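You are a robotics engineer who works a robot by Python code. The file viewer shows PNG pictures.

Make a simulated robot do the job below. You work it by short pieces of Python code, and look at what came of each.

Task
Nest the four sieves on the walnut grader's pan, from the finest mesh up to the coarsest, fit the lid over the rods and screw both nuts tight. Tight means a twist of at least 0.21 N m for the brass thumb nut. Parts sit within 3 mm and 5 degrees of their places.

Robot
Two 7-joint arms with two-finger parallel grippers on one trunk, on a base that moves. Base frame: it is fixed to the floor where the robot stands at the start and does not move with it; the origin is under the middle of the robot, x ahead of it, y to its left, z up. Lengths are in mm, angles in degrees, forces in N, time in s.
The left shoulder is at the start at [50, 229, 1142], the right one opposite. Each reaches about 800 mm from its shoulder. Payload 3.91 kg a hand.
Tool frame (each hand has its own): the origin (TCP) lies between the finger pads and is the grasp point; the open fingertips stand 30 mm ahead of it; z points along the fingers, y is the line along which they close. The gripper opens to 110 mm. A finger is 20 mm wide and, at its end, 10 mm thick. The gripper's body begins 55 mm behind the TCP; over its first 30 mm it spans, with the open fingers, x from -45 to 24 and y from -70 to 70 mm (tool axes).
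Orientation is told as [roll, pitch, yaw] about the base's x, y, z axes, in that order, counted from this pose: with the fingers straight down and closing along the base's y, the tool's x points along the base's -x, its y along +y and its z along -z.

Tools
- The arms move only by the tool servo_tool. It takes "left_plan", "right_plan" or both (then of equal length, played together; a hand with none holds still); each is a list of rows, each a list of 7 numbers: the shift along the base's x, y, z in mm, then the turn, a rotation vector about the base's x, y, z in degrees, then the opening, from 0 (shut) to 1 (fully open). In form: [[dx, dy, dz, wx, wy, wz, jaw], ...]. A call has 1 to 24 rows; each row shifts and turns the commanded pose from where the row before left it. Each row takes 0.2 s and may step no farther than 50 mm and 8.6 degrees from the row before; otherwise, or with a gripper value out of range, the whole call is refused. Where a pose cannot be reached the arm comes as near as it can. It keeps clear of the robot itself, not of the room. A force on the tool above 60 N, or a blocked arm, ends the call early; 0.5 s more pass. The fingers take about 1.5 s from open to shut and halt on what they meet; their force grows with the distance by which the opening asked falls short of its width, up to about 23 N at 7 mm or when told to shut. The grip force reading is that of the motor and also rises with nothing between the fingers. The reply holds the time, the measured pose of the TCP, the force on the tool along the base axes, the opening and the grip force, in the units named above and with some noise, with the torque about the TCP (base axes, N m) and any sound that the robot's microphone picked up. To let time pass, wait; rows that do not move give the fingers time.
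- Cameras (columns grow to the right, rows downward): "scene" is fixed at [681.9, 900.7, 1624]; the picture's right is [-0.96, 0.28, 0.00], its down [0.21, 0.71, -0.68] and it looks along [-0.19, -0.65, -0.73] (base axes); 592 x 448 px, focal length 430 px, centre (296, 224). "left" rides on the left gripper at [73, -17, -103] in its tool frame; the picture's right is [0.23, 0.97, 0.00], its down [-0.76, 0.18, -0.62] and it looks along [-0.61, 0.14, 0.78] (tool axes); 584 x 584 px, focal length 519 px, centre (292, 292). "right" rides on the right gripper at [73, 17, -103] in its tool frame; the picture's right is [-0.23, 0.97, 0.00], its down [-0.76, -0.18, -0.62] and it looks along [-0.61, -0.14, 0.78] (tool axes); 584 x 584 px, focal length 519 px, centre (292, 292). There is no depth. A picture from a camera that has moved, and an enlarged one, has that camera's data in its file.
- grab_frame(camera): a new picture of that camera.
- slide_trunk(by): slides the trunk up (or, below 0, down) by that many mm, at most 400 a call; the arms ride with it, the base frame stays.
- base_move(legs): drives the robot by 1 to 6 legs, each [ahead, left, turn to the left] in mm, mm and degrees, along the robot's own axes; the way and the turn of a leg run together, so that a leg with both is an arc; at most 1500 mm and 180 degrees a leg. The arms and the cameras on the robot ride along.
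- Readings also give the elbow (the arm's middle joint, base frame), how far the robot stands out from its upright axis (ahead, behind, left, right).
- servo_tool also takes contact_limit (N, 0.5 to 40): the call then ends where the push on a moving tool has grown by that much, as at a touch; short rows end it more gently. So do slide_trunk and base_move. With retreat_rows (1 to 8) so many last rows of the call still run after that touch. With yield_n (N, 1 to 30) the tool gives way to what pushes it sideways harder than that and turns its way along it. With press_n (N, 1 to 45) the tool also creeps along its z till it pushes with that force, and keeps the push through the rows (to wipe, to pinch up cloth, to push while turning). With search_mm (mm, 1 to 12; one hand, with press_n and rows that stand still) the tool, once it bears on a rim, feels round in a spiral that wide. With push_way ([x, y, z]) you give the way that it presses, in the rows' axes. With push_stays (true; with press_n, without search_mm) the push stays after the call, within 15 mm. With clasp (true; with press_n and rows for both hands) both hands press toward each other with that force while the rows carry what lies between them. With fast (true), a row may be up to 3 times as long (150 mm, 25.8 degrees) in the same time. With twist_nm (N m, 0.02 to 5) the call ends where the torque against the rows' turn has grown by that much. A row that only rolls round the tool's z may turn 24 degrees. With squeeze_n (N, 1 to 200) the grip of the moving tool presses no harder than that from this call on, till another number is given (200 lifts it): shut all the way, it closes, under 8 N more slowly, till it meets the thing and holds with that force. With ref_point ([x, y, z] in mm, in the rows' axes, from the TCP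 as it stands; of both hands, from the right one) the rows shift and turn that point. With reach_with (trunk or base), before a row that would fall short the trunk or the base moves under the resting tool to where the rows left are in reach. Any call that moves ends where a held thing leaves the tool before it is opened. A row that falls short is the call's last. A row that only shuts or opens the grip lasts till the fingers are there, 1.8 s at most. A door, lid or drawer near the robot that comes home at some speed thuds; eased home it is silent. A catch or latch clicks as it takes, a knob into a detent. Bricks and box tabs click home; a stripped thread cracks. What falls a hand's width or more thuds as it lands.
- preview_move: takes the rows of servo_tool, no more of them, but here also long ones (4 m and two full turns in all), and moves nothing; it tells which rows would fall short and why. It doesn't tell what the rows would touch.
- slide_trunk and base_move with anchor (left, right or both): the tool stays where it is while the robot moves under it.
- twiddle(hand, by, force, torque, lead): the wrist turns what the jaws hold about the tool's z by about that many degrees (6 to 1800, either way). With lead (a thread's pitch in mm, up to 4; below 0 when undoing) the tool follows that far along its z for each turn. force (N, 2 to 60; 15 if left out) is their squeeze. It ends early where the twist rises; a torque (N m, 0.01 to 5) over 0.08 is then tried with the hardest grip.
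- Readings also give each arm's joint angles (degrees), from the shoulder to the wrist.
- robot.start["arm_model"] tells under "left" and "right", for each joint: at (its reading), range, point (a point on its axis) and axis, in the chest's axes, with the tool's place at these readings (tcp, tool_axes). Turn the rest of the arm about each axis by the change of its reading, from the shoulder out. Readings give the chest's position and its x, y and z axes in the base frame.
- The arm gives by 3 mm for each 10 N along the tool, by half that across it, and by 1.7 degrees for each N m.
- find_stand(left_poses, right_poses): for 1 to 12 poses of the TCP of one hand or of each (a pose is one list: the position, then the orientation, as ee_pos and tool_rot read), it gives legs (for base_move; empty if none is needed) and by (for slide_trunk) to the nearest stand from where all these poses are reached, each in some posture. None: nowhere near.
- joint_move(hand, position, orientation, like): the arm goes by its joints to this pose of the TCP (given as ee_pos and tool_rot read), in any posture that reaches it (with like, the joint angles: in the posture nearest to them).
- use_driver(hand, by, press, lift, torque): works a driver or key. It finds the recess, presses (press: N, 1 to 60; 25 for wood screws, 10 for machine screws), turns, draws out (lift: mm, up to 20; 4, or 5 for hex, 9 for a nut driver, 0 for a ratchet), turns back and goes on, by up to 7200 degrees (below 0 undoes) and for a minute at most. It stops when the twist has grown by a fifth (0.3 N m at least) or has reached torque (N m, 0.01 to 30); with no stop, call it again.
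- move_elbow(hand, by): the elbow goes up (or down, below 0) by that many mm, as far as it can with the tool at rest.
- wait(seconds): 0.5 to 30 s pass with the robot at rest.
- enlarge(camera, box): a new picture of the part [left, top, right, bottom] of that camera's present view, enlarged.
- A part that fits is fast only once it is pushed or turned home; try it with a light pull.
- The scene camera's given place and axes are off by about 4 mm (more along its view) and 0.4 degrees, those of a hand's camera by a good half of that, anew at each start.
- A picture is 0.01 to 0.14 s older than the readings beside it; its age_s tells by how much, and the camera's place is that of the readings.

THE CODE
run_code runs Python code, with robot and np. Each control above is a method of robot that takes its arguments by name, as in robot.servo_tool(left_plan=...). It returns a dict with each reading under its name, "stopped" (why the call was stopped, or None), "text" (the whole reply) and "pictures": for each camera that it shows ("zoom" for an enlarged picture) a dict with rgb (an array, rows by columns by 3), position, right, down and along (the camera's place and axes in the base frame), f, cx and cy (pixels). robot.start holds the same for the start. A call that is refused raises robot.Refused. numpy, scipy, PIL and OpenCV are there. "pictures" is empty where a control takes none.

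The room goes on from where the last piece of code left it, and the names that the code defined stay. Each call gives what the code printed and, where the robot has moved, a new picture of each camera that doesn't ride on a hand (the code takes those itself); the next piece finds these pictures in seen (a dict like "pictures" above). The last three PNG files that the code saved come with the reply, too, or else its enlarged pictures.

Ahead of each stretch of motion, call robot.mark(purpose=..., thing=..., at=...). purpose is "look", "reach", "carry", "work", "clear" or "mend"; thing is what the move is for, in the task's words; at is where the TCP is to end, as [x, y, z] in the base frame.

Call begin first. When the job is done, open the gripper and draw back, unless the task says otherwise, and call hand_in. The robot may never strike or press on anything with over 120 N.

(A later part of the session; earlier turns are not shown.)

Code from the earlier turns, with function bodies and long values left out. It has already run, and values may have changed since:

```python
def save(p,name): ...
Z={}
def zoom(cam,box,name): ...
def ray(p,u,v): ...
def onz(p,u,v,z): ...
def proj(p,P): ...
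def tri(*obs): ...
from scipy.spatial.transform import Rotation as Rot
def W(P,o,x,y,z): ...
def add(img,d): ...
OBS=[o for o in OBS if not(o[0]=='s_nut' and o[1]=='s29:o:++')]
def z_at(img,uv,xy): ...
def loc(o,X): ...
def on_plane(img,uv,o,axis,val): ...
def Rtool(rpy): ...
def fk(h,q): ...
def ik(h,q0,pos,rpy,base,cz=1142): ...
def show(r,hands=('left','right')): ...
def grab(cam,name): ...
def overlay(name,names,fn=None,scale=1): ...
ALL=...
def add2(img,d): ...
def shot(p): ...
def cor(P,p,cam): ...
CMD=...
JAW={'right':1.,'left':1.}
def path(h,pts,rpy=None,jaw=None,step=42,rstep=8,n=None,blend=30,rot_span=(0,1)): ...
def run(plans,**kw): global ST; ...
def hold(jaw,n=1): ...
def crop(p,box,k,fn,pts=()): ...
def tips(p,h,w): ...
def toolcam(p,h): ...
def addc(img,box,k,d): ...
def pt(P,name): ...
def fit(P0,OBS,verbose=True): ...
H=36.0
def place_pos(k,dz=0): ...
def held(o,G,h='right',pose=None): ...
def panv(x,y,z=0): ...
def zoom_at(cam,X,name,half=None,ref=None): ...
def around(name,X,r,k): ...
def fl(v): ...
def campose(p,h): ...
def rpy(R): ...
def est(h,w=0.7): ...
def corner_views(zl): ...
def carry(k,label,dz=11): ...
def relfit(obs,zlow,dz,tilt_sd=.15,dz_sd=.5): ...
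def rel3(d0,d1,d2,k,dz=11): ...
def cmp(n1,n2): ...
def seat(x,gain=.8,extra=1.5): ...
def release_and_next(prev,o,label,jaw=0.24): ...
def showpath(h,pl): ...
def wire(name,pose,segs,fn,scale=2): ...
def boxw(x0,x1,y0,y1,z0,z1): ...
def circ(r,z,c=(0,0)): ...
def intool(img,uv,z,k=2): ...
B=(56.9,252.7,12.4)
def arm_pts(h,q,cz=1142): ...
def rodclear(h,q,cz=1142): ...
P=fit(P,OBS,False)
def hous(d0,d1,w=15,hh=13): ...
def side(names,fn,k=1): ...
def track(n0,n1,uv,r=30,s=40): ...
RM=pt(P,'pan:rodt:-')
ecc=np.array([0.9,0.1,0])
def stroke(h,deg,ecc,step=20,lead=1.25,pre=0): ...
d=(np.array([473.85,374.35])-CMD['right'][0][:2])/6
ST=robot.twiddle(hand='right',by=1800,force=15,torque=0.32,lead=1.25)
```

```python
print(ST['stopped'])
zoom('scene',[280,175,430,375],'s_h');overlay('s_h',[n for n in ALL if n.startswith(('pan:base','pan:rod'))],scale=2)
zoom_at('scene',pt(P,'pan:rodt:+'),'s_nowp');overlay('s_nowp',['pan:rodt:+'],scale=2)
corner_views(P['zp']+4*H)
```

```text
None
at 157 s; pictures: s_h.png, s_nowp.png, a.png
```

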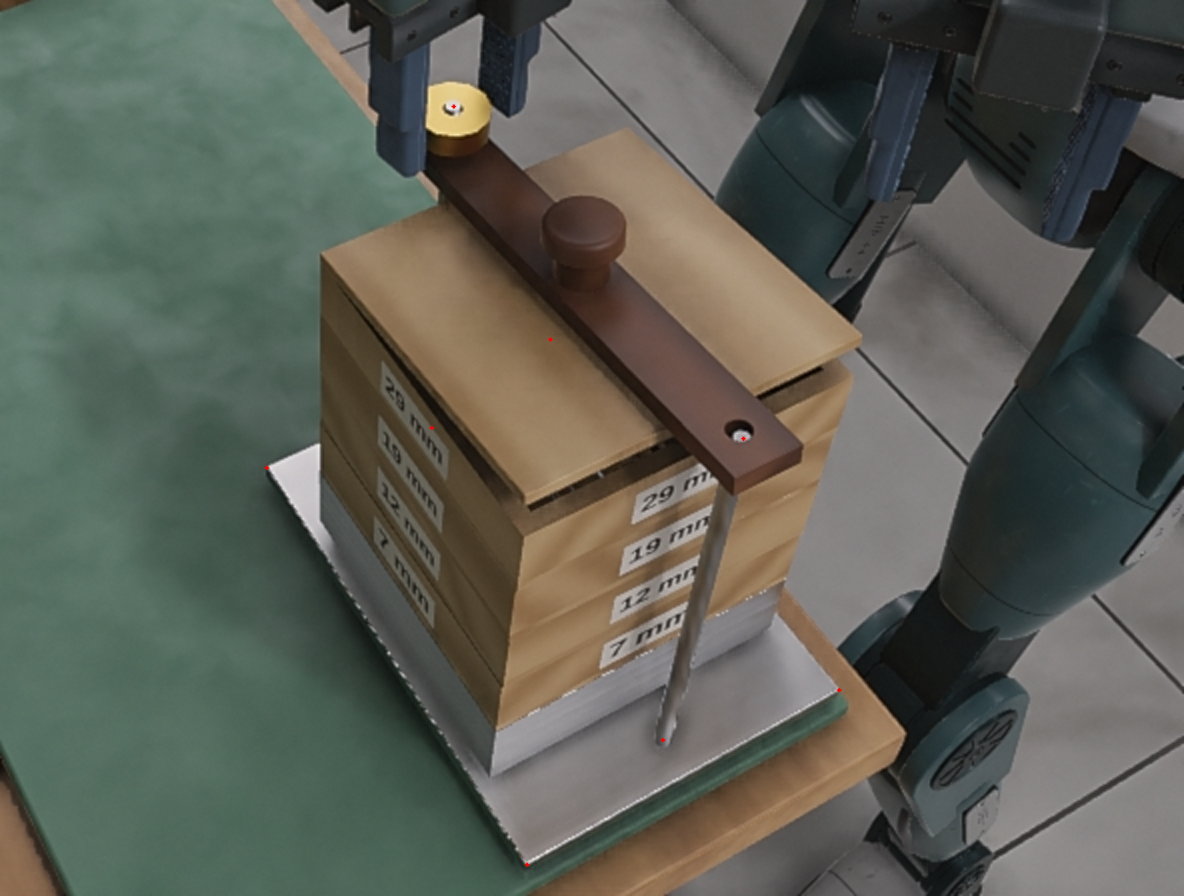

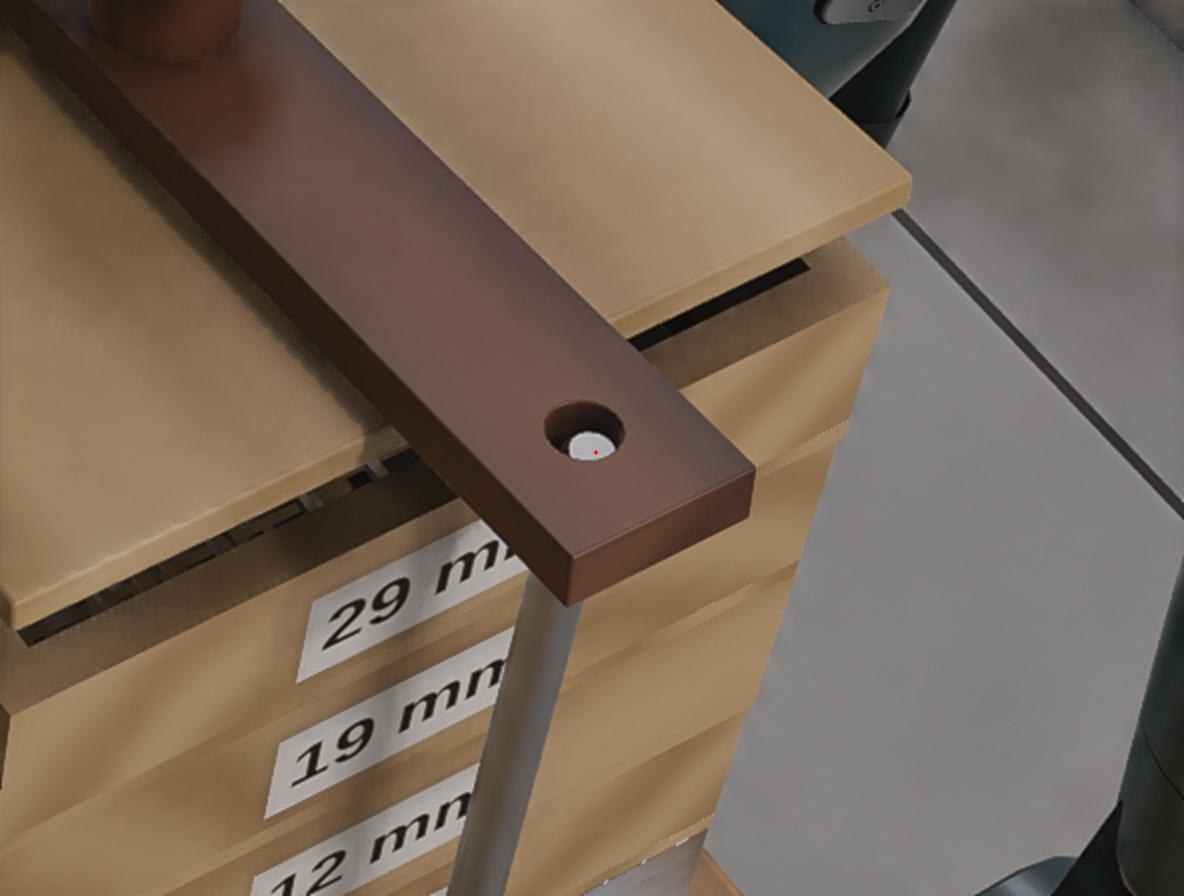

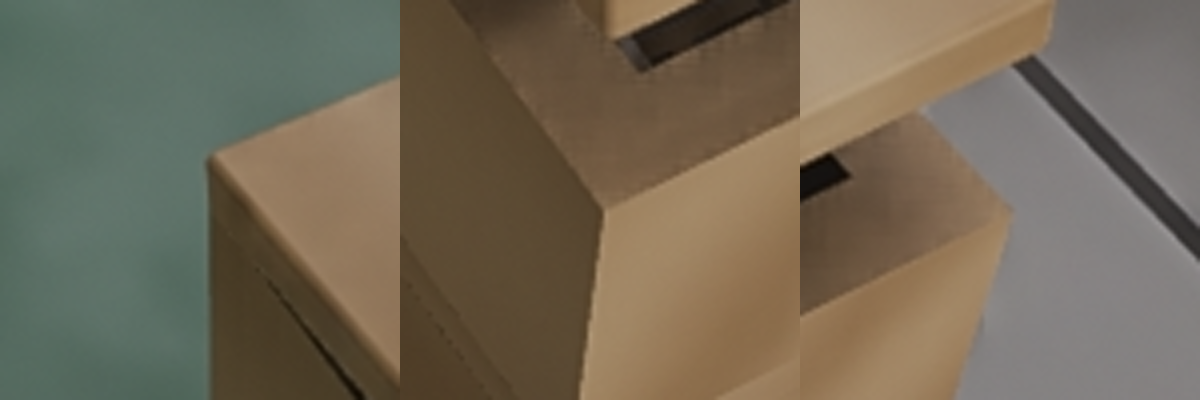

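```python
CMD['right']=[np.array(ST['right_ee_pos'],float),Rtool(ST['right_tool_rot'])];JAW['right']=.41
Z['s_t0']=Z['s_nowp']
robot.mark(purpose='mend',thing='brass thumb nut',at=fl([RM[0],RM[1],1103.5]))
run({'right':hold(0,2)},squeeze_n=200)
run({'right':[[0,0,1.25*20/360,0,0,20,0]]*15},twist_nm=0.3)
grab('right','r27')
zoom_at('scene',pt(P,'pan:rodt:+'),'s_t1');overlay('s_t1',['pan:rodt:+'],scale=2)
```

```text
stopped: None clock 158.3
right ee_pos=[473.8, 373.6, 1101.9] tool_rot=[-0.2, -0.3, 113.1] ft_force=[0.4, 0.1, 0.6] ft_torque=[0.09, -0.04, 0.06] grip_width=29.4 gripper_force=22.3 joint angles=[95.3, 9.8, -87.5, 88.9, -85.0, 93.2, 158.6] elbow=[461.4, 74.3, 1271.2]
cmd {'right': array([ 473.4,  373.5, 1101.8])}
["right joints allow a turn about the tool's z of: [10.0, -330.0]"]
stopped: None clock 161.8
right ee_pos=[472.5, 372.5, 1104.0] tool_rot=[-0.1, -0.2, 53.0] ft_force=[-1.2, 0.2, 0.3] ft_torque=[0.01, -0.02, -0.04] grip_width=29.3 gripper_force=22.9 joint angles=[91.7, 9.4, -83.1, 88.7, -88.6, 97.2, -141.1] elbow=[462.4, 75.0, 1255.8]
cmd {'right': array([ 473.4,  373.5, 1102.8])}
["right joints allow a turn about the tool's z of: [310.0, -30.0]"]
at 162 s; pictures: scene, r27.png, s_t1.png
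```

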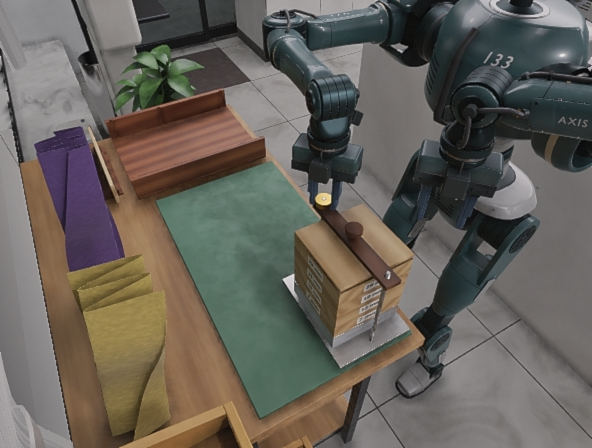

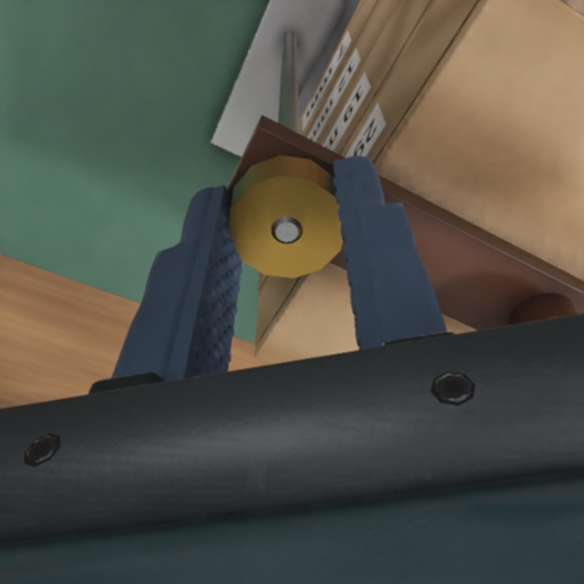

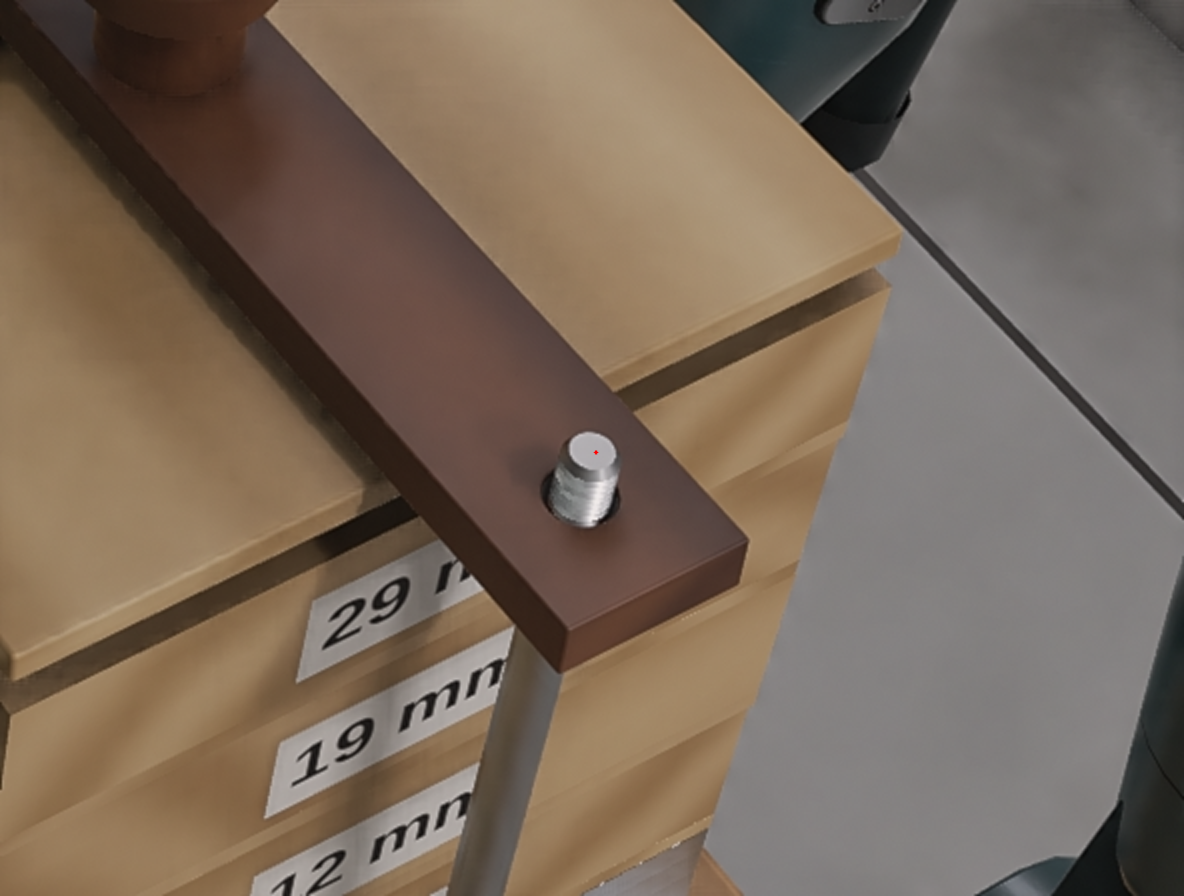

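```python
run({'right':hold(.36)+[[0,0,0,0,0,-23.75,.36]]*8+hold(.36)+hold(0,2)})
print(ST['right_grip_width'])
run({'right':[[0,0,1.25*19/360,0,0,19,0]]*10},twist_nm=0.3)
grab('right','r28')
zoom_at('scene',pt(P,'pan:rodt:+'),'s_t2');overlay('s_t2',['pan:rodt:+'],scale=2)
corner_views(P['zp']+4*H)
```

```text
stopped: None clock 165.4
right ee_pos=[472.9, 372.7, 1103.8] tool_rot=[-0.2, 0.1, -137.1] ft_force=[0.0, 0.3, 0.2] ft_torque=[0.05, 0.04, 0.0] grip_width=30.7 gripper_force=23.2 joint angles=[93.2, 9.6, -84.8, 88.6, -86.9, 95.5, 48.8] elbow=[463.1, 75.2, 1262.0]
cmd {'right': array([ 473.4,  373.5, 1102.8])}
["right joints allow a turn about the tool's z of: [120.0, -220.0]"]
30.7
stopped: None clock 167.9
right ee_pos=[474.4, 374.5, 1104.0] tool_rot=[-0.1, -0.1, 53.0] ft_force=[1.6, 5.1, -0.8] ft_torque=[-0.07, -0.05, -0.04] grip_width=28.9 gripper_force=22.9 joint angles=[91.6, 9.2, -82.8, 88.4, -88.8, 97.4, -141.1] elbow=[464.4, 74.8, 1256.9]
cmd {'right': array([ 473.4,  373.5, 1103.5])}
["right joints allow a turn about the tool's z of: [310.0, -30.0]"]
at 168 s; pictures: scene, r28.png, s_t2.png, a.png
```

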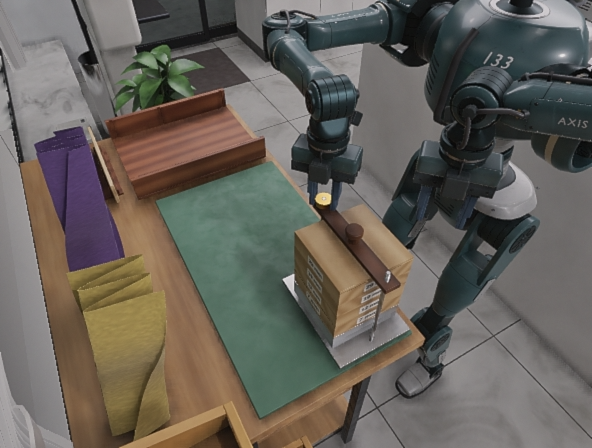

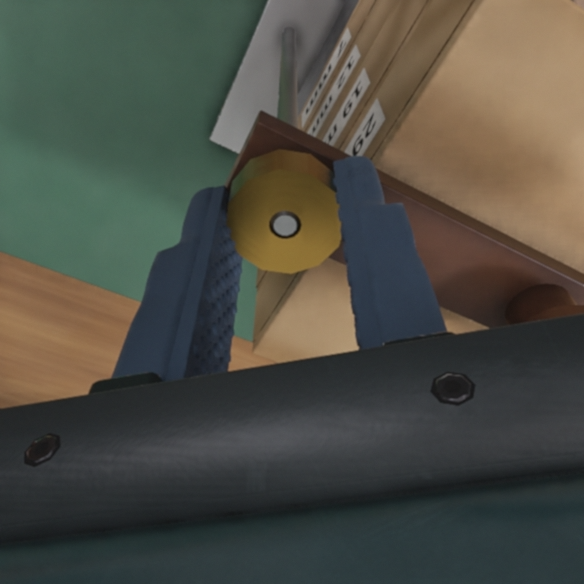

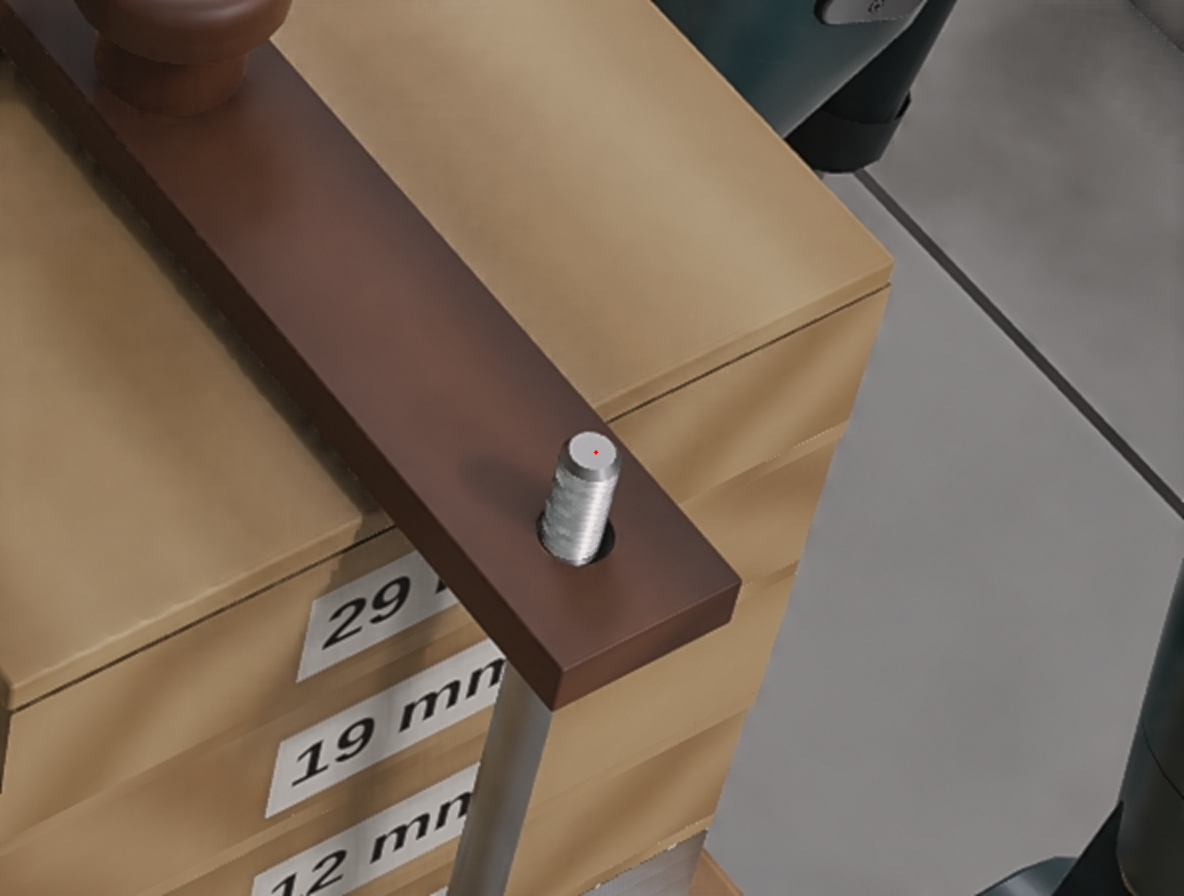

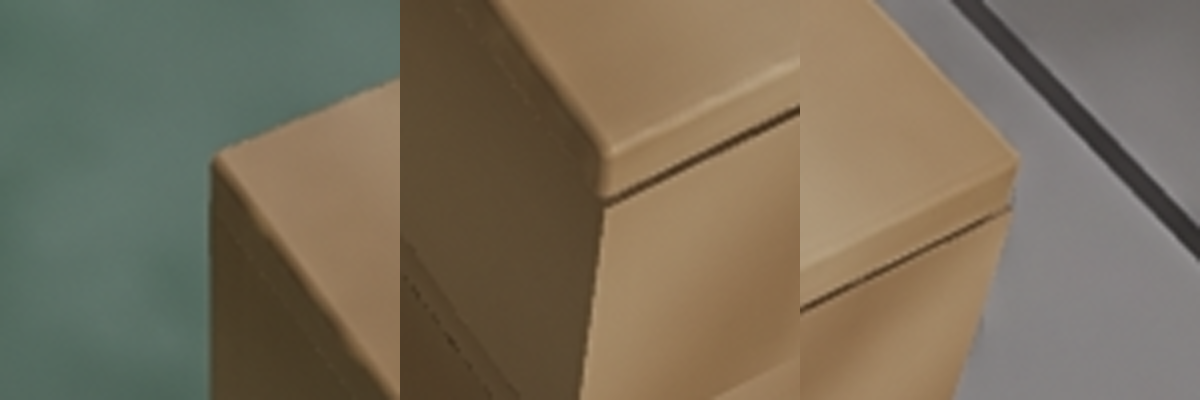

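```python
add2('r17',{'n1::':(980,103),'n2::':(572,427),'pan:base:+-':(427,712)})
P=fit(P,OBS,False)
N1=pt(P,'n1::');gN1=np.array([N1[0],N1[1],P['zn']+16.8]);print(loc('pan',N1))
def boxdist(Xs,lo,hi):
    L=np.array([loc('pan',x) for x in Xs]);return np.linalg.norm(np.maximum(0,np.maximum(np.array(lo)-L,L-np.array(hi))),axis=1).min()
def armclear(h,q,cz):
    p,R,pts=arm_pts(h,q,cz);seg=np.linspace(pts[3],pts[5],40)
    return [round(boxdist(seg,*b)) for b in(((-75,-75,860),(75,75,1058)),((-15,-113,1058),(15,113,1086)))]
qL=np.array(ST['left_joint angles'])
for rel in(44,60,74):
  for j3 in(-105,-122,-140):
    for dz in(0,150):
        q,e,el=ik('left',np.array([95,5,j3,100,100,-55,140.]),gN1+[0,0,dz],[0,0,P['pan_t']+rel],B,1243);print(rel,dz,q.round(),round(e,1),loc('pan',el).round(),armclear('left',q,1243))
RP_=pt(P,'pan:rodt:+')
q,e,el=ik('right',np.array(ST['right_joint angles']),RP_+[0,0,20],[0,0,53],B,1243);print('right to + rod',q.round(),e)
for rel in (44,74):
    tx=Rtool([0,0,P['pan_t']+rel])[:,0]
    pl=path('left',[W(P,'pan',-125,-90,1150),gN1+tx*25+[0,0,190],gN1+tx*20+[0,0,70],gN1],[0,0,P['pan_t']+rel],jaw=.46,blend=50,rot_span=(0,.5))
    print(rel,len(pl),robot.preview_move(left_plan=hold(.46,4)+pl,right_plan=[[0,0,30,0,0,0,.4]]+[[*fl(panv(40,-15)),0,0,0,.4]]*3+hold(.4,len(pl)))['text'])
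print(robot.preview_move(right_plan=[[0,0,50,0,0,0,.4],[*fl(panv(0,192)),0,0,0,.4],[0,0,-50,0,0,0,.4]],left_plan=[[*fl(panv(0,200)),0,0,0,.4]]+hold(.4,2))['text'])
```

```text
[ -58.11572708 -147.41970864  876.28202234]
44 0 [  91.    4. -122.   95.   88.  -59.  136.] 0.0 [ -71.  109. 1240.] [59, 47]
44 150 [ 106.   10. -108.  103.  103.  -72.  133.] 0.0 [ -83.  138. 1323.] [189, 157]
44 0 [  95.    2. -126.   95.   93.  -54.  136.] 0.0 [ -72.   96. 1259.] [63, 48]
44 150 [ 110.    8. -113.  103.  106.  -68.  132.] 0.0 [ -88.  131. 1343.] [189, 157]
44 0 [  98.   -1. -130.   95.   97.  -50.  135.] 0.0 [ -74.   83. 1276.] [66, 49]
44 150 [ 114.    7. -116.  103.  110.  -64.  130.] 0.0 [ -95.  123. 1361.] [189, 157]
60 0 [  91.    4. -121.   95.   88.  -59.  152.] 0.0 [ -71.  109. 1239.] [59, 47]
60 150 [ 107.    9. -109.  103.  104.  -71.  149.] 0.0 [ -84.  137. 1328.] [189, 157]
60 0 [  95.    1. -126.   95.   93.  -54.  152.] 0.0 [ -72.   96. 1260.] [63, 48]
60 150 [ 111.    8. -114.  103.  108.  -66.  147.] 0.0 [ -90.  128. 1349.] [189, 157]
60 0 [  99.   -2. -131.   95.   97.  -49.  151.] 0.0 [ -74.   81. 1278.] [66, 49]
60 150 [ 115.    6. -118.  103.  112.  -62.  146.] 0.0 [ -97.  119. 1367.] [189, 157]
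74 0 [  91.    4. -121.   95.   88.  -59.  166.] 0.0 [ -71.  110. 1239.] [59, 47]
74 150 [ 108.    9. -111.  103.  105.  -70.  162.] 0.0 [ -86.  135. 1333.] [189, 157]
74 0 [  95.    1. -126.   95.   93.  -54.  166.] 0.0 [ -72.   95. 1261.] [63, 48]
74 150 [ 113.    7. -115.  103.  109.  -65.  161.] 0.0 [ -92.  125. 1355.] [189, 157]
74 0 [  99.   -2. -131.   95.   98.  -48.  165.] 0.0 [ -75.   79. 1281.] [67, 49]
74 150 [ 117.    5. -119.  103.  113.  -60.  159.] 0.0 [-100.  115. 1374.] [189, 157]
right to + rod [  98.  -23.  -90.   52.  -83.   90. -146.] 23.443977706155206
44 13 every row is in reach
74 13 every row is in reach
right hand would fall short: row 2, 3 (row 2: joint 2 at its end (1 is at the shoulder); short by 31.0 mm and 0.0 degrees; no clear posture reaches the last pose from here; it does with the base 0.0 mm ahead and 100.0 to the left; it does with the tool turned by [15.0, 2.0, 0.0] degrees about the base axes; with reach_with the robot looks for a place from which the rows are in reach)
at 168 s; pictures: scene
```

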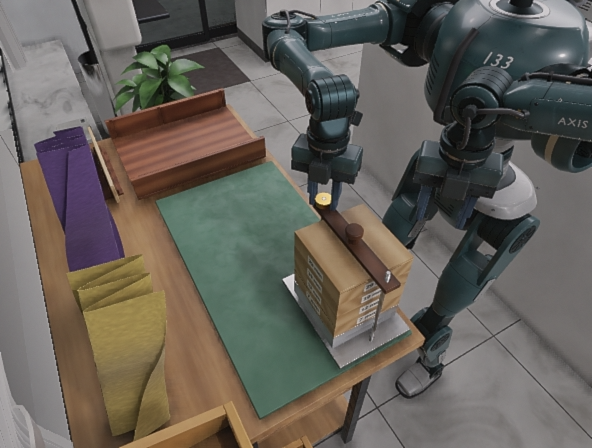

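```python
RW=W(P,'pan',100,-160,1138)
robot.mark(purpose='clear',thing='brass thumb nut',at=fl(RW))
run({'right':hold(.42)})
est('right',0);grab('right','r29')
c=CMD['right'][0].copy()
plR=path('right',[c+[0,0,36],RW],None,jaw=.42,blend=16,step=36)
YN=P['pan_t']+68;tx=Rtool([0,0,YN])[:,0]
plL=hold(.44,3)+path('left',[W(P,'pan',-115,-100,1155),gN1+tx*25+[0,0,190],gN1+tx*20+[0,0,70]],[0,0,YN],jaw=.44,blend=50,rot_span=(0,.6),step=36)
n=max(len(plL),len(plR));plR+=hold(.42,n-len(plR))
showpath('left',plL);print();showpath('right',plR)
pv=robot.preview_move(left_plan=plL,right_plan=plR)['text'];print(pv)
robot.mark(purpose='reach',thing='second brass thumb nut',at=fl(gN1))
if 'every row' in pv: run({'left':plL,'right':plR})
pm,Rm=est('left',0);print(armclear('left',ST['left_joint angles'],ST['chest position'][2]))
grab('left','l9');overlay('l9',[n for n in ALL if n[0] in 'pn'],scale=2)
zoom('scene',[240,110,440,290],'s_h');
```

```text
stopped: None clock 169.2
right ee_pos=[474.4, 374.6, 1104.0] tool_rot=[-0.1, -0.1, 53.3] ft_force=[-1.0, 0.1, 0.5] ft_torque=[-0.04, -0.04, 0.02] grip_width=46.0 gripper_force=0.1 joint angles=[91.6, 9.0, -82.9, 88.2, -88.8, 97.4, -141.6] elbow=[460.1, 75.6, 1255.9]
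cmd {'right': array([ 473.4,  373.5, 1103.5])}
["right joints allow a turn about the tool's z of: [310.0, -30.0]"]
cam [ 473.4  375.6 1103.3] [-0.1  -0.14 53.43] read [474.4, 374.6, 1104.0] [-0.1, -0.1, 53.3] cmd [ 473.4  373.5 1103.5] [-0.2 -0.2 52.8]
[-110   74 1161] [-110   74 1161] [-110   74 1161] [-110   63 1160] [-111   36 1159] [-112    1 1158] [-113  -34 1157] [-113  -69 1155] [-107 -102 1144] [ -95 -129 1125] [ -81 -150 1101] [ -71 -165 1071] [ -67 -169 1036] [ -66 -167 1001] [ -66 -166  975] [ -66 -166  963] 
[   0  -96 1115] [   7 -101 1138] [  37 -120 1139] [  67 -139 1138] [  90 -154 1138] [ 100 -160 1138] [ 100 -160 1138] [ 100 -160 1138] [ 100 -160 1138] [ 100 -160 1138] [ 100 -160 1138] [ 100 -160 1138] [ 100 -160 1138] [ 100 -160 1138] [ 100 -160 1138] [ 100 -160 1138] every row is in reach
stopped: None clock 172.8
left ee_pos=[427.7, 289.3, 962.2] tool_rot=[0.2, 0.1, 80.6] ft_force=[0.0, -0.5, 0.1] ft_torque=[-0.03, 0.01, 0.01] grip_width=48.0 gripper_force=0.1 joint angles=[114.1, -6.8, -131.6, 98.3, 115.6, -46.1, 153.6] elbow=[345.4, 494.6, 1355.8]
right ee_pos=[584.2, 333.6, 1138.7] tool_rot=[0.0, -0.2, 52.8] ft_force=[-0.2, 0.7, -0.6] ft_torque=[0.04, 0.01, 0.01] grip_width=46.0 gripper_force=0.0 joint angles=[95.2, 11.4, -81.6, 68.4, -88.9, 100.5, -163.0] elbow=[462.7, 64.2, 1275.2]
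cmd {'left': array([424.8, 291.2, 963.1]), 'right': array([ 585.1,  333.5, 1138. ])}
["left joints allow a turn about the tool's z of: [330.0, -30.0]", "right joints allow a turn about the tool's z of: [330.0, 0.0]"]
cam [426.9 290.2 965. ] [1.700e-01 6.000e-02 8.073e+01] read [427.7, 289.3, 962.2] [0.2, 0.1, 80.6] cmd [424.8 291.2 963.1] [ 0.    0.   80.72]
[133, 99]
at 173 s; pictures: scene, r29.png, l9.png, s_h.png
```

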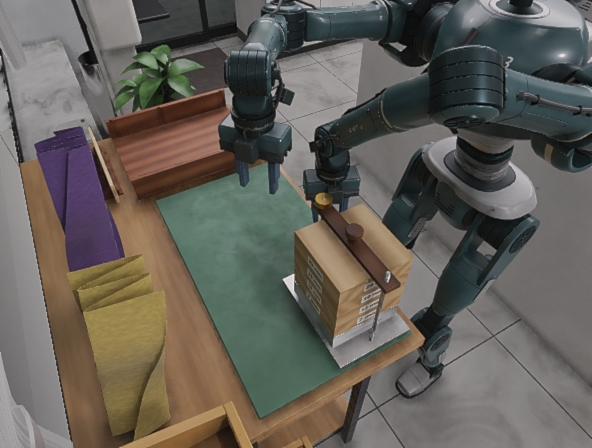

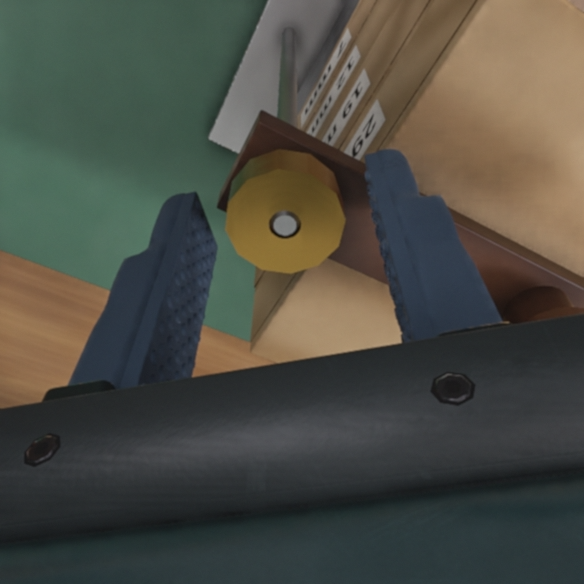

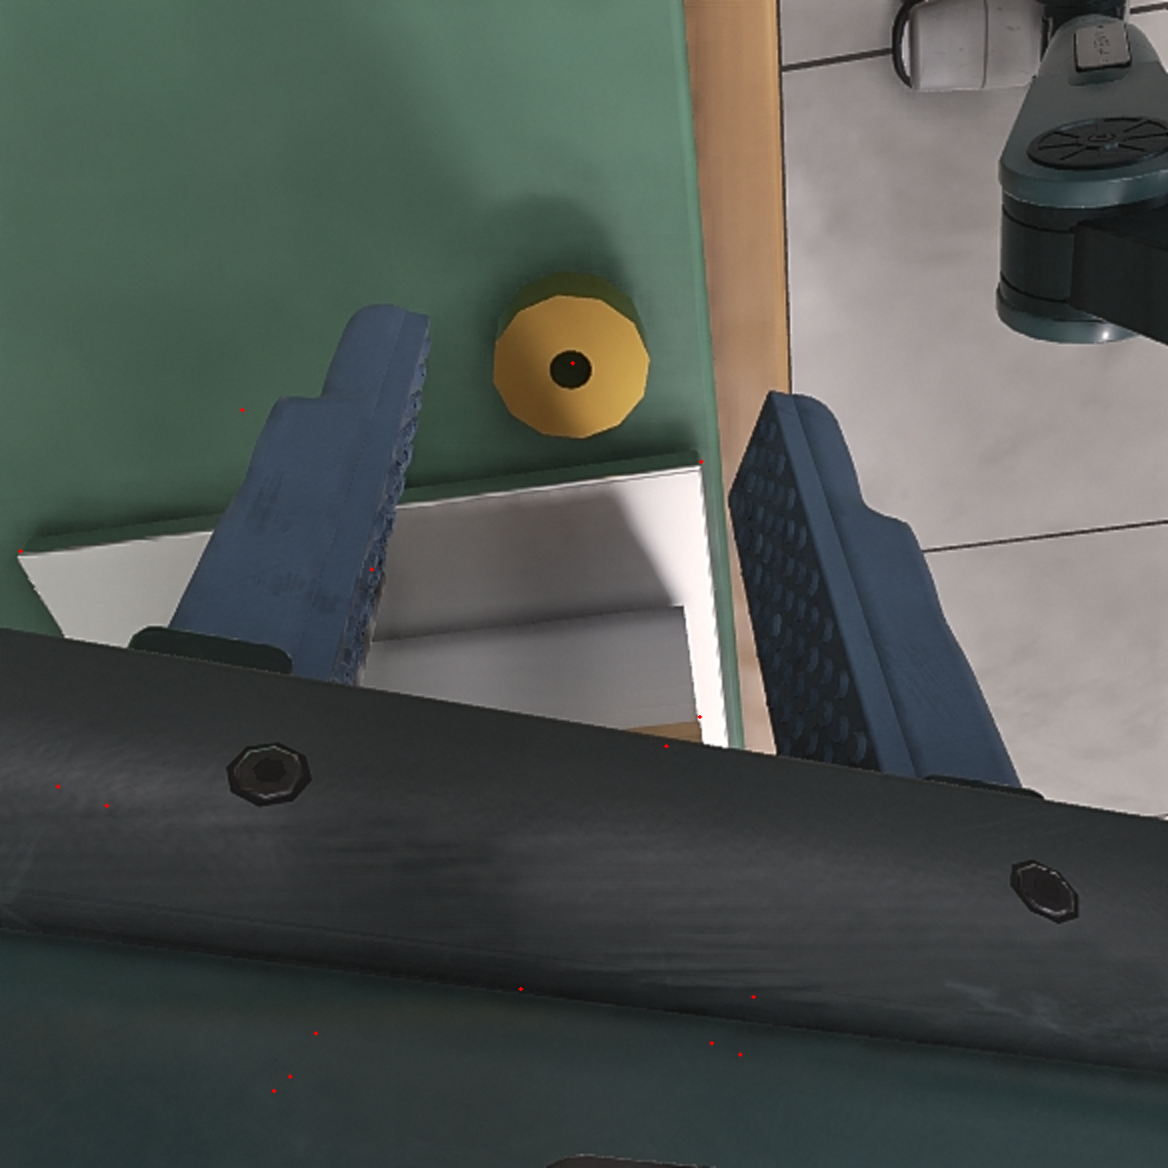

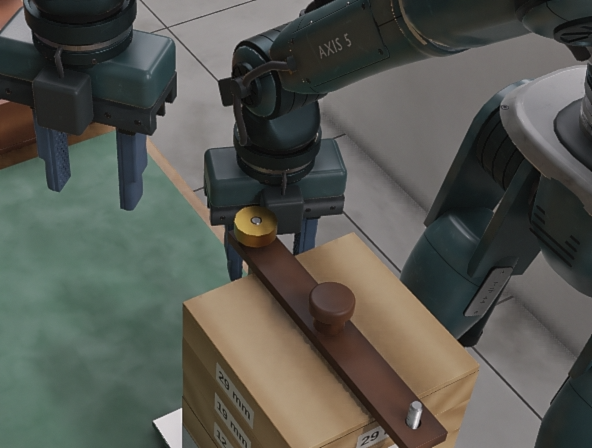

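```python
nt=intool('l9',(571,369),963.3-P['zn']);print(nt)
d=Rm@(nt-[0.5,0,17.0]);print(d,CMD['left'][0]+d,gN1)
t=CMD['left'][0]+d
run({'left':path('left',[t+tx*3+[0,0,22],t],[-.15,-.05,YN],jaw=.42,step=18,blend=15)})
print(armclear('left',ST['left_joint angles'],ST['chest position'][2]))
grab('left','l10')
assert not ST['stopped'] and np.linalg.norm(ST['left_ft_force'])<3
run({'left':hold(0,2)})
GN1=est('left',0)
grab('left','l11');overlay('l11',[],scale=2)
zoom('scene',[270,135,410,275],'s_h');
```

```text
[-21.29515765   1.82124243  87.01797766]
[  1.50166006  21.7408141  -70.04245167] [426.321919   312.94802728 893.03957067] [428.04539499 310.94546279 893.08202234]
stopped: None clock 174.5
left ee_pos=[429.7, 313.1, 893.5] tool_rot=[0.2, 0.1, 80.6] ft_force=[1.2, 0.4, 0.6] ft_torque=[0.0, -0.01, 0.0] grip_width=48.0 gripper_force=0.1 joint angles=[102.4, -4.6, -135.2, 95.1, 102.8, -43.8, 157.2] elbow=[362.1, 514.4, 1297.9]
cmd {'left': array([426.3, 312.9, 893. ])}
["left joints allow a turn about the tool's z of: [330.0, -20.0]"]
[68, 48]
stopped: None clock 175.4
left ee_pos=[429.6, 313.4, 893.3] tool_rot=[-0.2, 0.0, 80.8] ft_force=[0.4, -1.2, 0.0] ft_torque=[-0.01, 0.0, 0.01] grip_width=29.4 gripper_force=23.1 joint angles=[102.7, -4.6, -135.5, 95.6, 102.2, -43.2, 158.0] elbow=[359.3, 510.9, 1300.2]
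cmd {'left': array([426.3, 312.9, 893. ])}
["left joints allow a turn about the tool's z of: [330.0, -20.0]"]
cam [427.2 312.6 892.6] [-0.26  0.13 80.83] read [429.6, 313.4, 893.3] [-0.2, 0.0, 80.8] cmd [426.3 312.9 893. ] [-1.500e-01 -5.000e-02  8.072e+01]
at 175 s; pictures: scene, l10.png, l11.png, s_h.png
```

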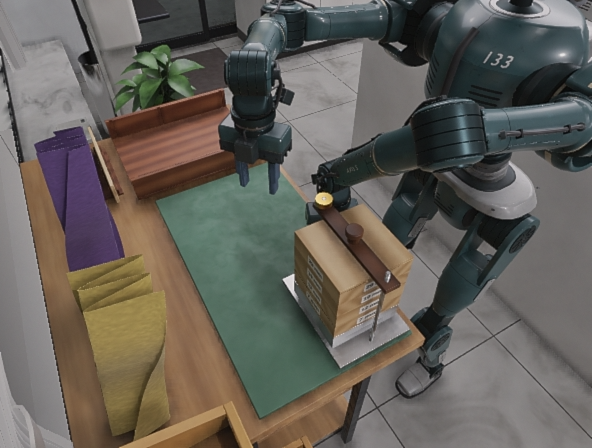

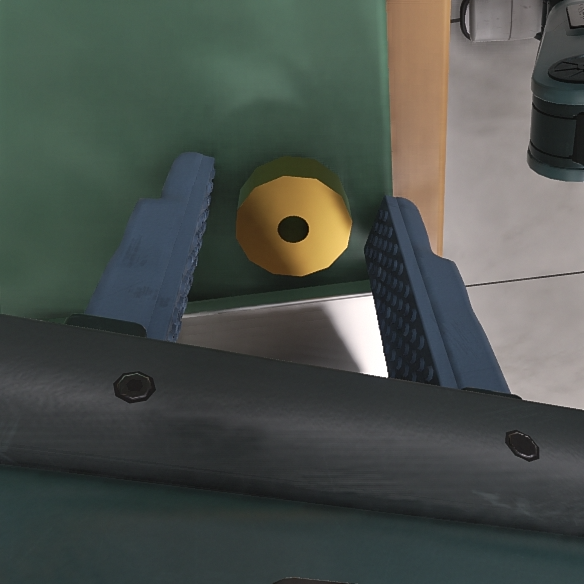

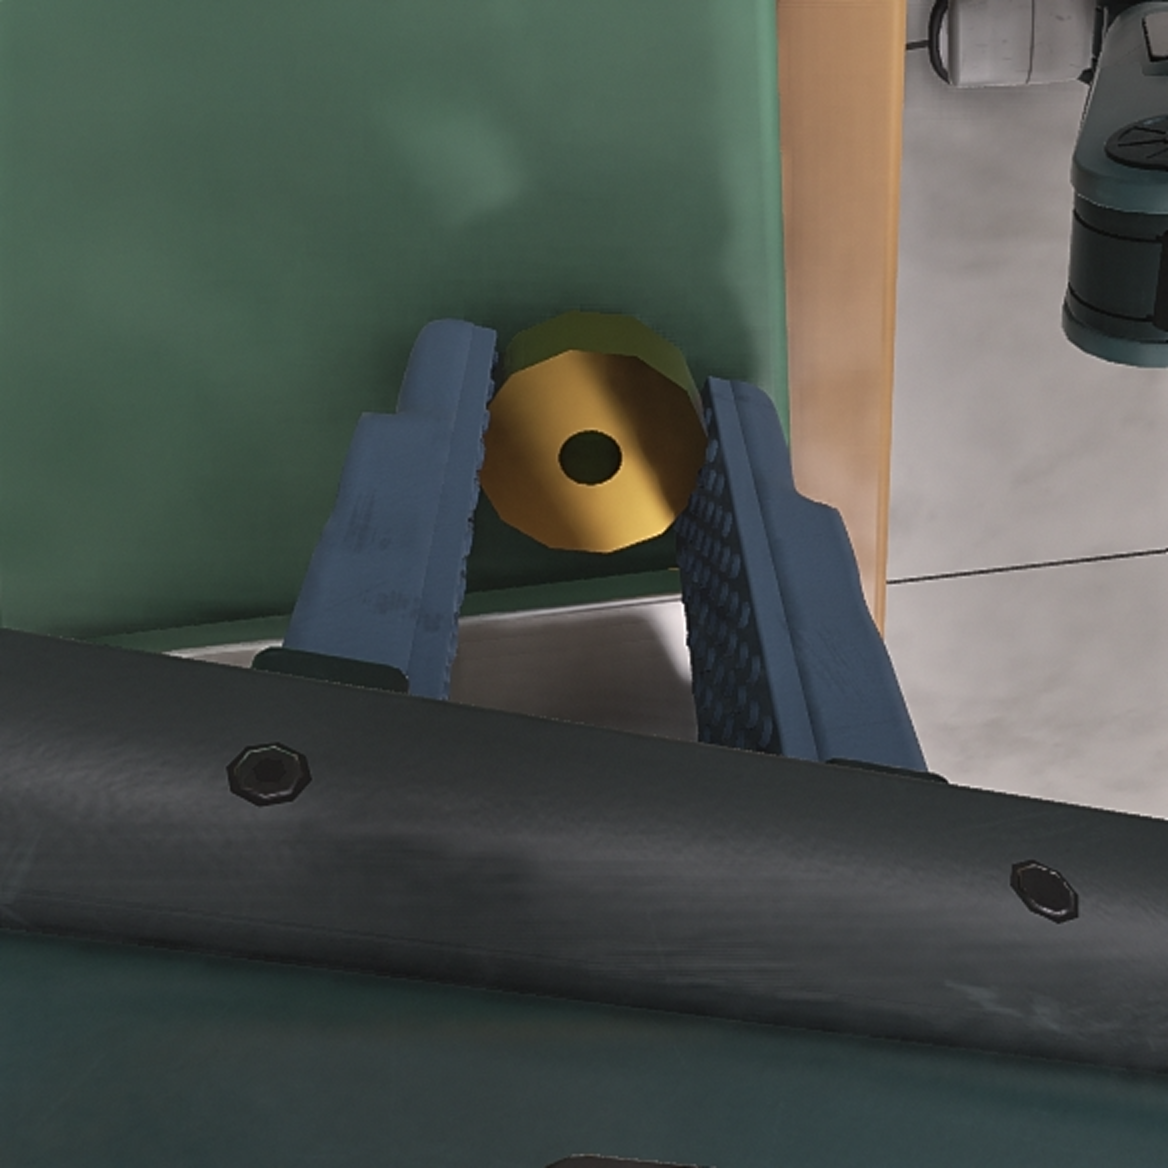

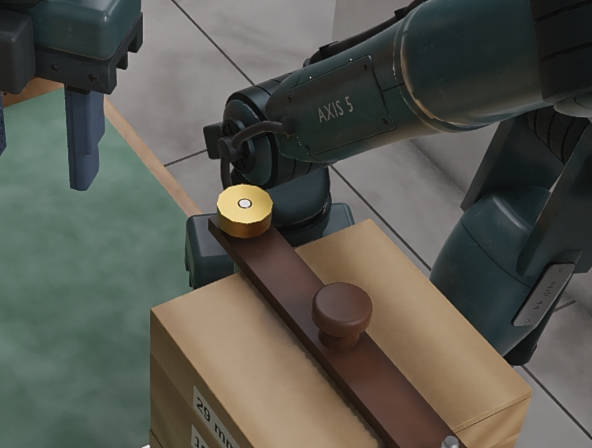

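```python
NT1=intool('l11',(590,457),GN1[0][2]-P['zn']);print('nut in tool',NT1)
ecc1=np.array([NT1[0]-.4,NT1[1]*.5,0])
c=CMD['left'][0].copy();RP_=pt(P,'pan:rodt:+')
YL=P['pan_t']+60
t=RP_-Rtool([0,0,YL])@ecc1+[0,0,39]+[-.8,-.3,0]
robot.mark(purpose='carry',thing='second brass thumb nut',at=fl(t-[0,0,18]))
pl=path('left',[c+[0,0,14],c+tx*20+[0,0,60],c+tx*20+[0,0,250],t+[0,0,22],t],[0,0,YL],blend=45,rot_span=(.5,1),step=36)
showpath('left',pl)
pv=robot.preview_move(left_plan=pl)['text'];print(pv)
if 'every row' in pv: run({'left':pl})
pm,Rm=est('left',0)
grab('left','l12');overlay('l12',['pan:rodt:+'],scale=2)
zoom_at('scene',RP_,'s_n');overlay('s_n',['pan:rodt:+',np.array([RP_[0],RP_[1],pm[2]-NT1[2]])],scale=2)
```

```text
nut in tool [ 1.35325083  0.07826697 16.64864956]
[ -60 -146  904] [ -63 -154  929] [ -66 -162  962] [ -67 -164  996] [ -67 -164 1030] [ -67 -164 1064] [ -67 -164 1099] [ -64 -154 1131] [ -57 -124 1143] [ -48  -91 1144] [ -40  -58 1145] [ -31  -24 1145] [ -23    9 1146] [ -14   42 1146] [  -6   75 1146] [   0   97 1136] [   0   97 1125] every row is in reach
stopped: None clock 179.3
left ee_pos=[430.8, 561.4, 1123.0] tool_rot=[0.1, 0.2, 72.8] ft_force=[0.1, 0.1, 0.2] ft_torque=[-0.03, 0.03, -0.02] grip_width=29.4 gripper_force=23.2 joint angles=[128.0, 46.4, -125.2, 108.5, 112.8, -77.3, 111.9] elbow=[189.9, 734.0, 1373.5]
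cmd {'left': array([ 430.6,  562. , 1125.1])}
["left joints allow a turn about the tool's z of: [290.0, -60.0]"]
cam [ 429.9  561.5 1124.6] [ 0.08  0.14 72.94] read [430.8, 561.4, 1123.0] [0.1, 0.2, 72.8] cmd [ 430.6  562.  1125.1] [ 0.    0.   72.72]
at 179 s; pictures: scene, l12.png, s_n.png
```

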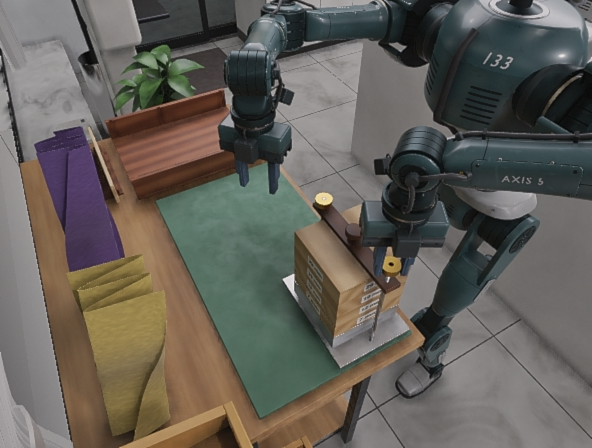

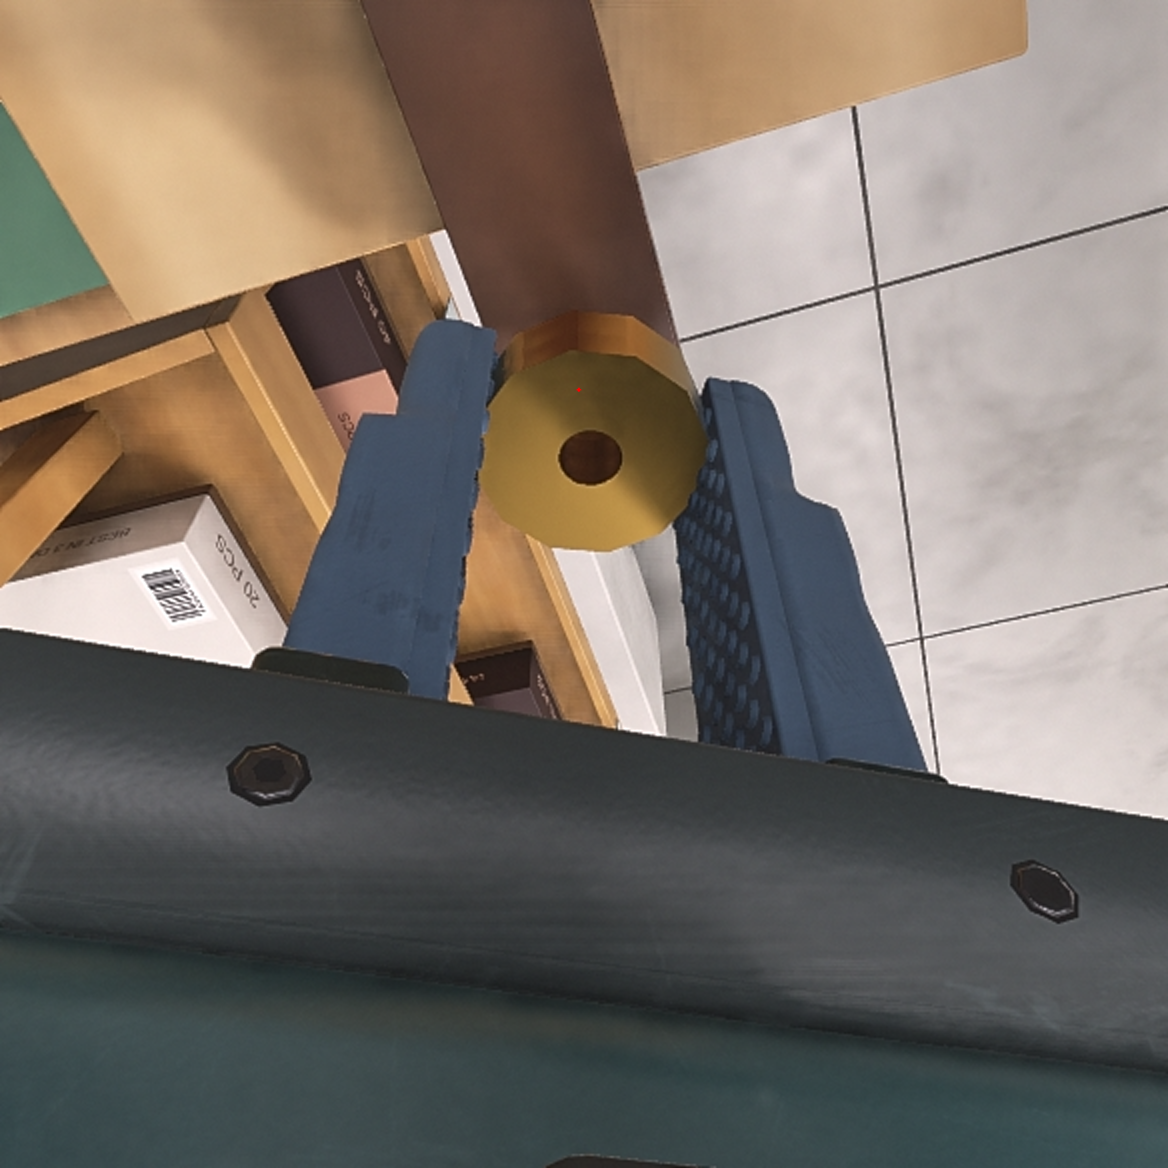

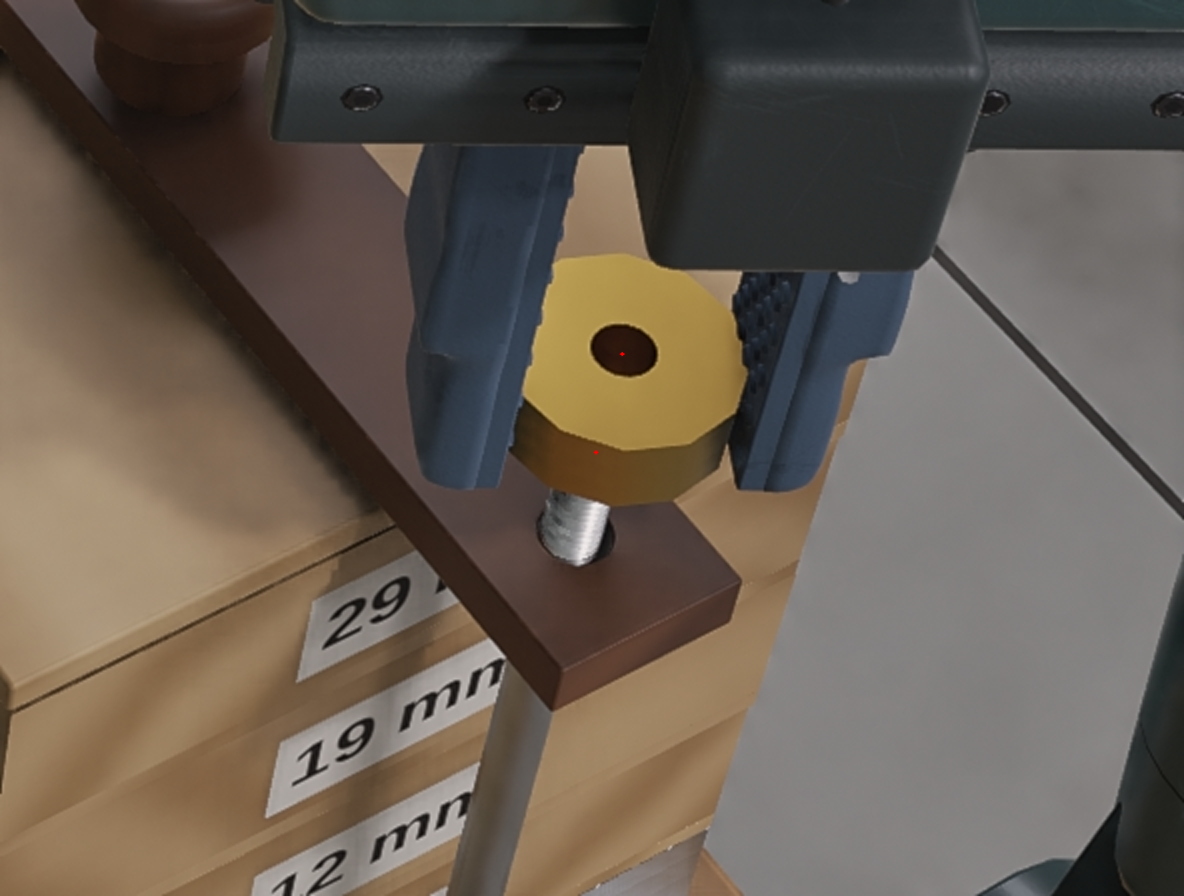

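```python
h2=lambda uv:((uv[0]+.5)/2-.5,(uv[1]+.5)/2-.5)
rod=on_plane('s_n',h2((593,452)),'pan',2,P['zr'])
hole=on_plane('s_n',h2((576.5,533)),'pan',2,1068.0);print('lid hole - rod',hole-rod)
for z in(1123,1124,1125):
    print(z,'scene: nut - rod',on_plane('s_n',h2((624,350)),'pan',2,z-NT1[2])-rod)
    f=lambda uv,zz:(loc('pan',Rm@intool('l12',uv,z-zz)+pm)-loc('pan',Rm@NT1+pm))[:2].round(2)
    xs=[f(uv,1068)[0] for uv in((361,2),(483,322),(589,2),(675,335))];ys=[f(uv,1057.5)[1] for uv in((131,320),(441,229),(641,170),(1028,52))]
    print('   hand: nut - rod',-np.mean(xs)+(hole-rod)[0],-(np.mean(ys)+96.15-74.9)+(hole-rod)[1],xs,ys)
```

```text
lid hole - rod [ -0.6   0.3 -18.1]
1123 scene: nut - rod [-1.4 -0.6 20.3]
   hand: nut - rod -1.7075 -0.862499999999983 [np.float64(15.87), np.float64(15.88), np.float64(-13.73), np.float64(-13.59)] [np.float64(-20.63), np.float64(-20.08), np.float64(-19.8), np.float64(-19.84)]
1124 scene: nut - rod [-0.8 -0.1 21.3]
   hand: nut - rod -1.8375 -1.1599999999999966 [np.float64(16.09), np.float64(16.1), np.float64(-13.69), np.float64(-13.55)] [np.float64(-20.34), np.float64(-19.78), np.float64(-19.5), np.float64(-19.54)]
1125 scene: nut - rod [-0.2  0.4 22.3]
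   hand: nut - rod -1.9725000000000001 -1.4599999999999937 [np.float64(16.32), np.float64(16.33), np.float64(-13.65), np.float64(-13.51)] [np.float64(-20.04), np.float64(-19.48), np.float64(-19.2), np.float64(-19.24)]
at 179 s; pictures: none, as the robot has not moved
```

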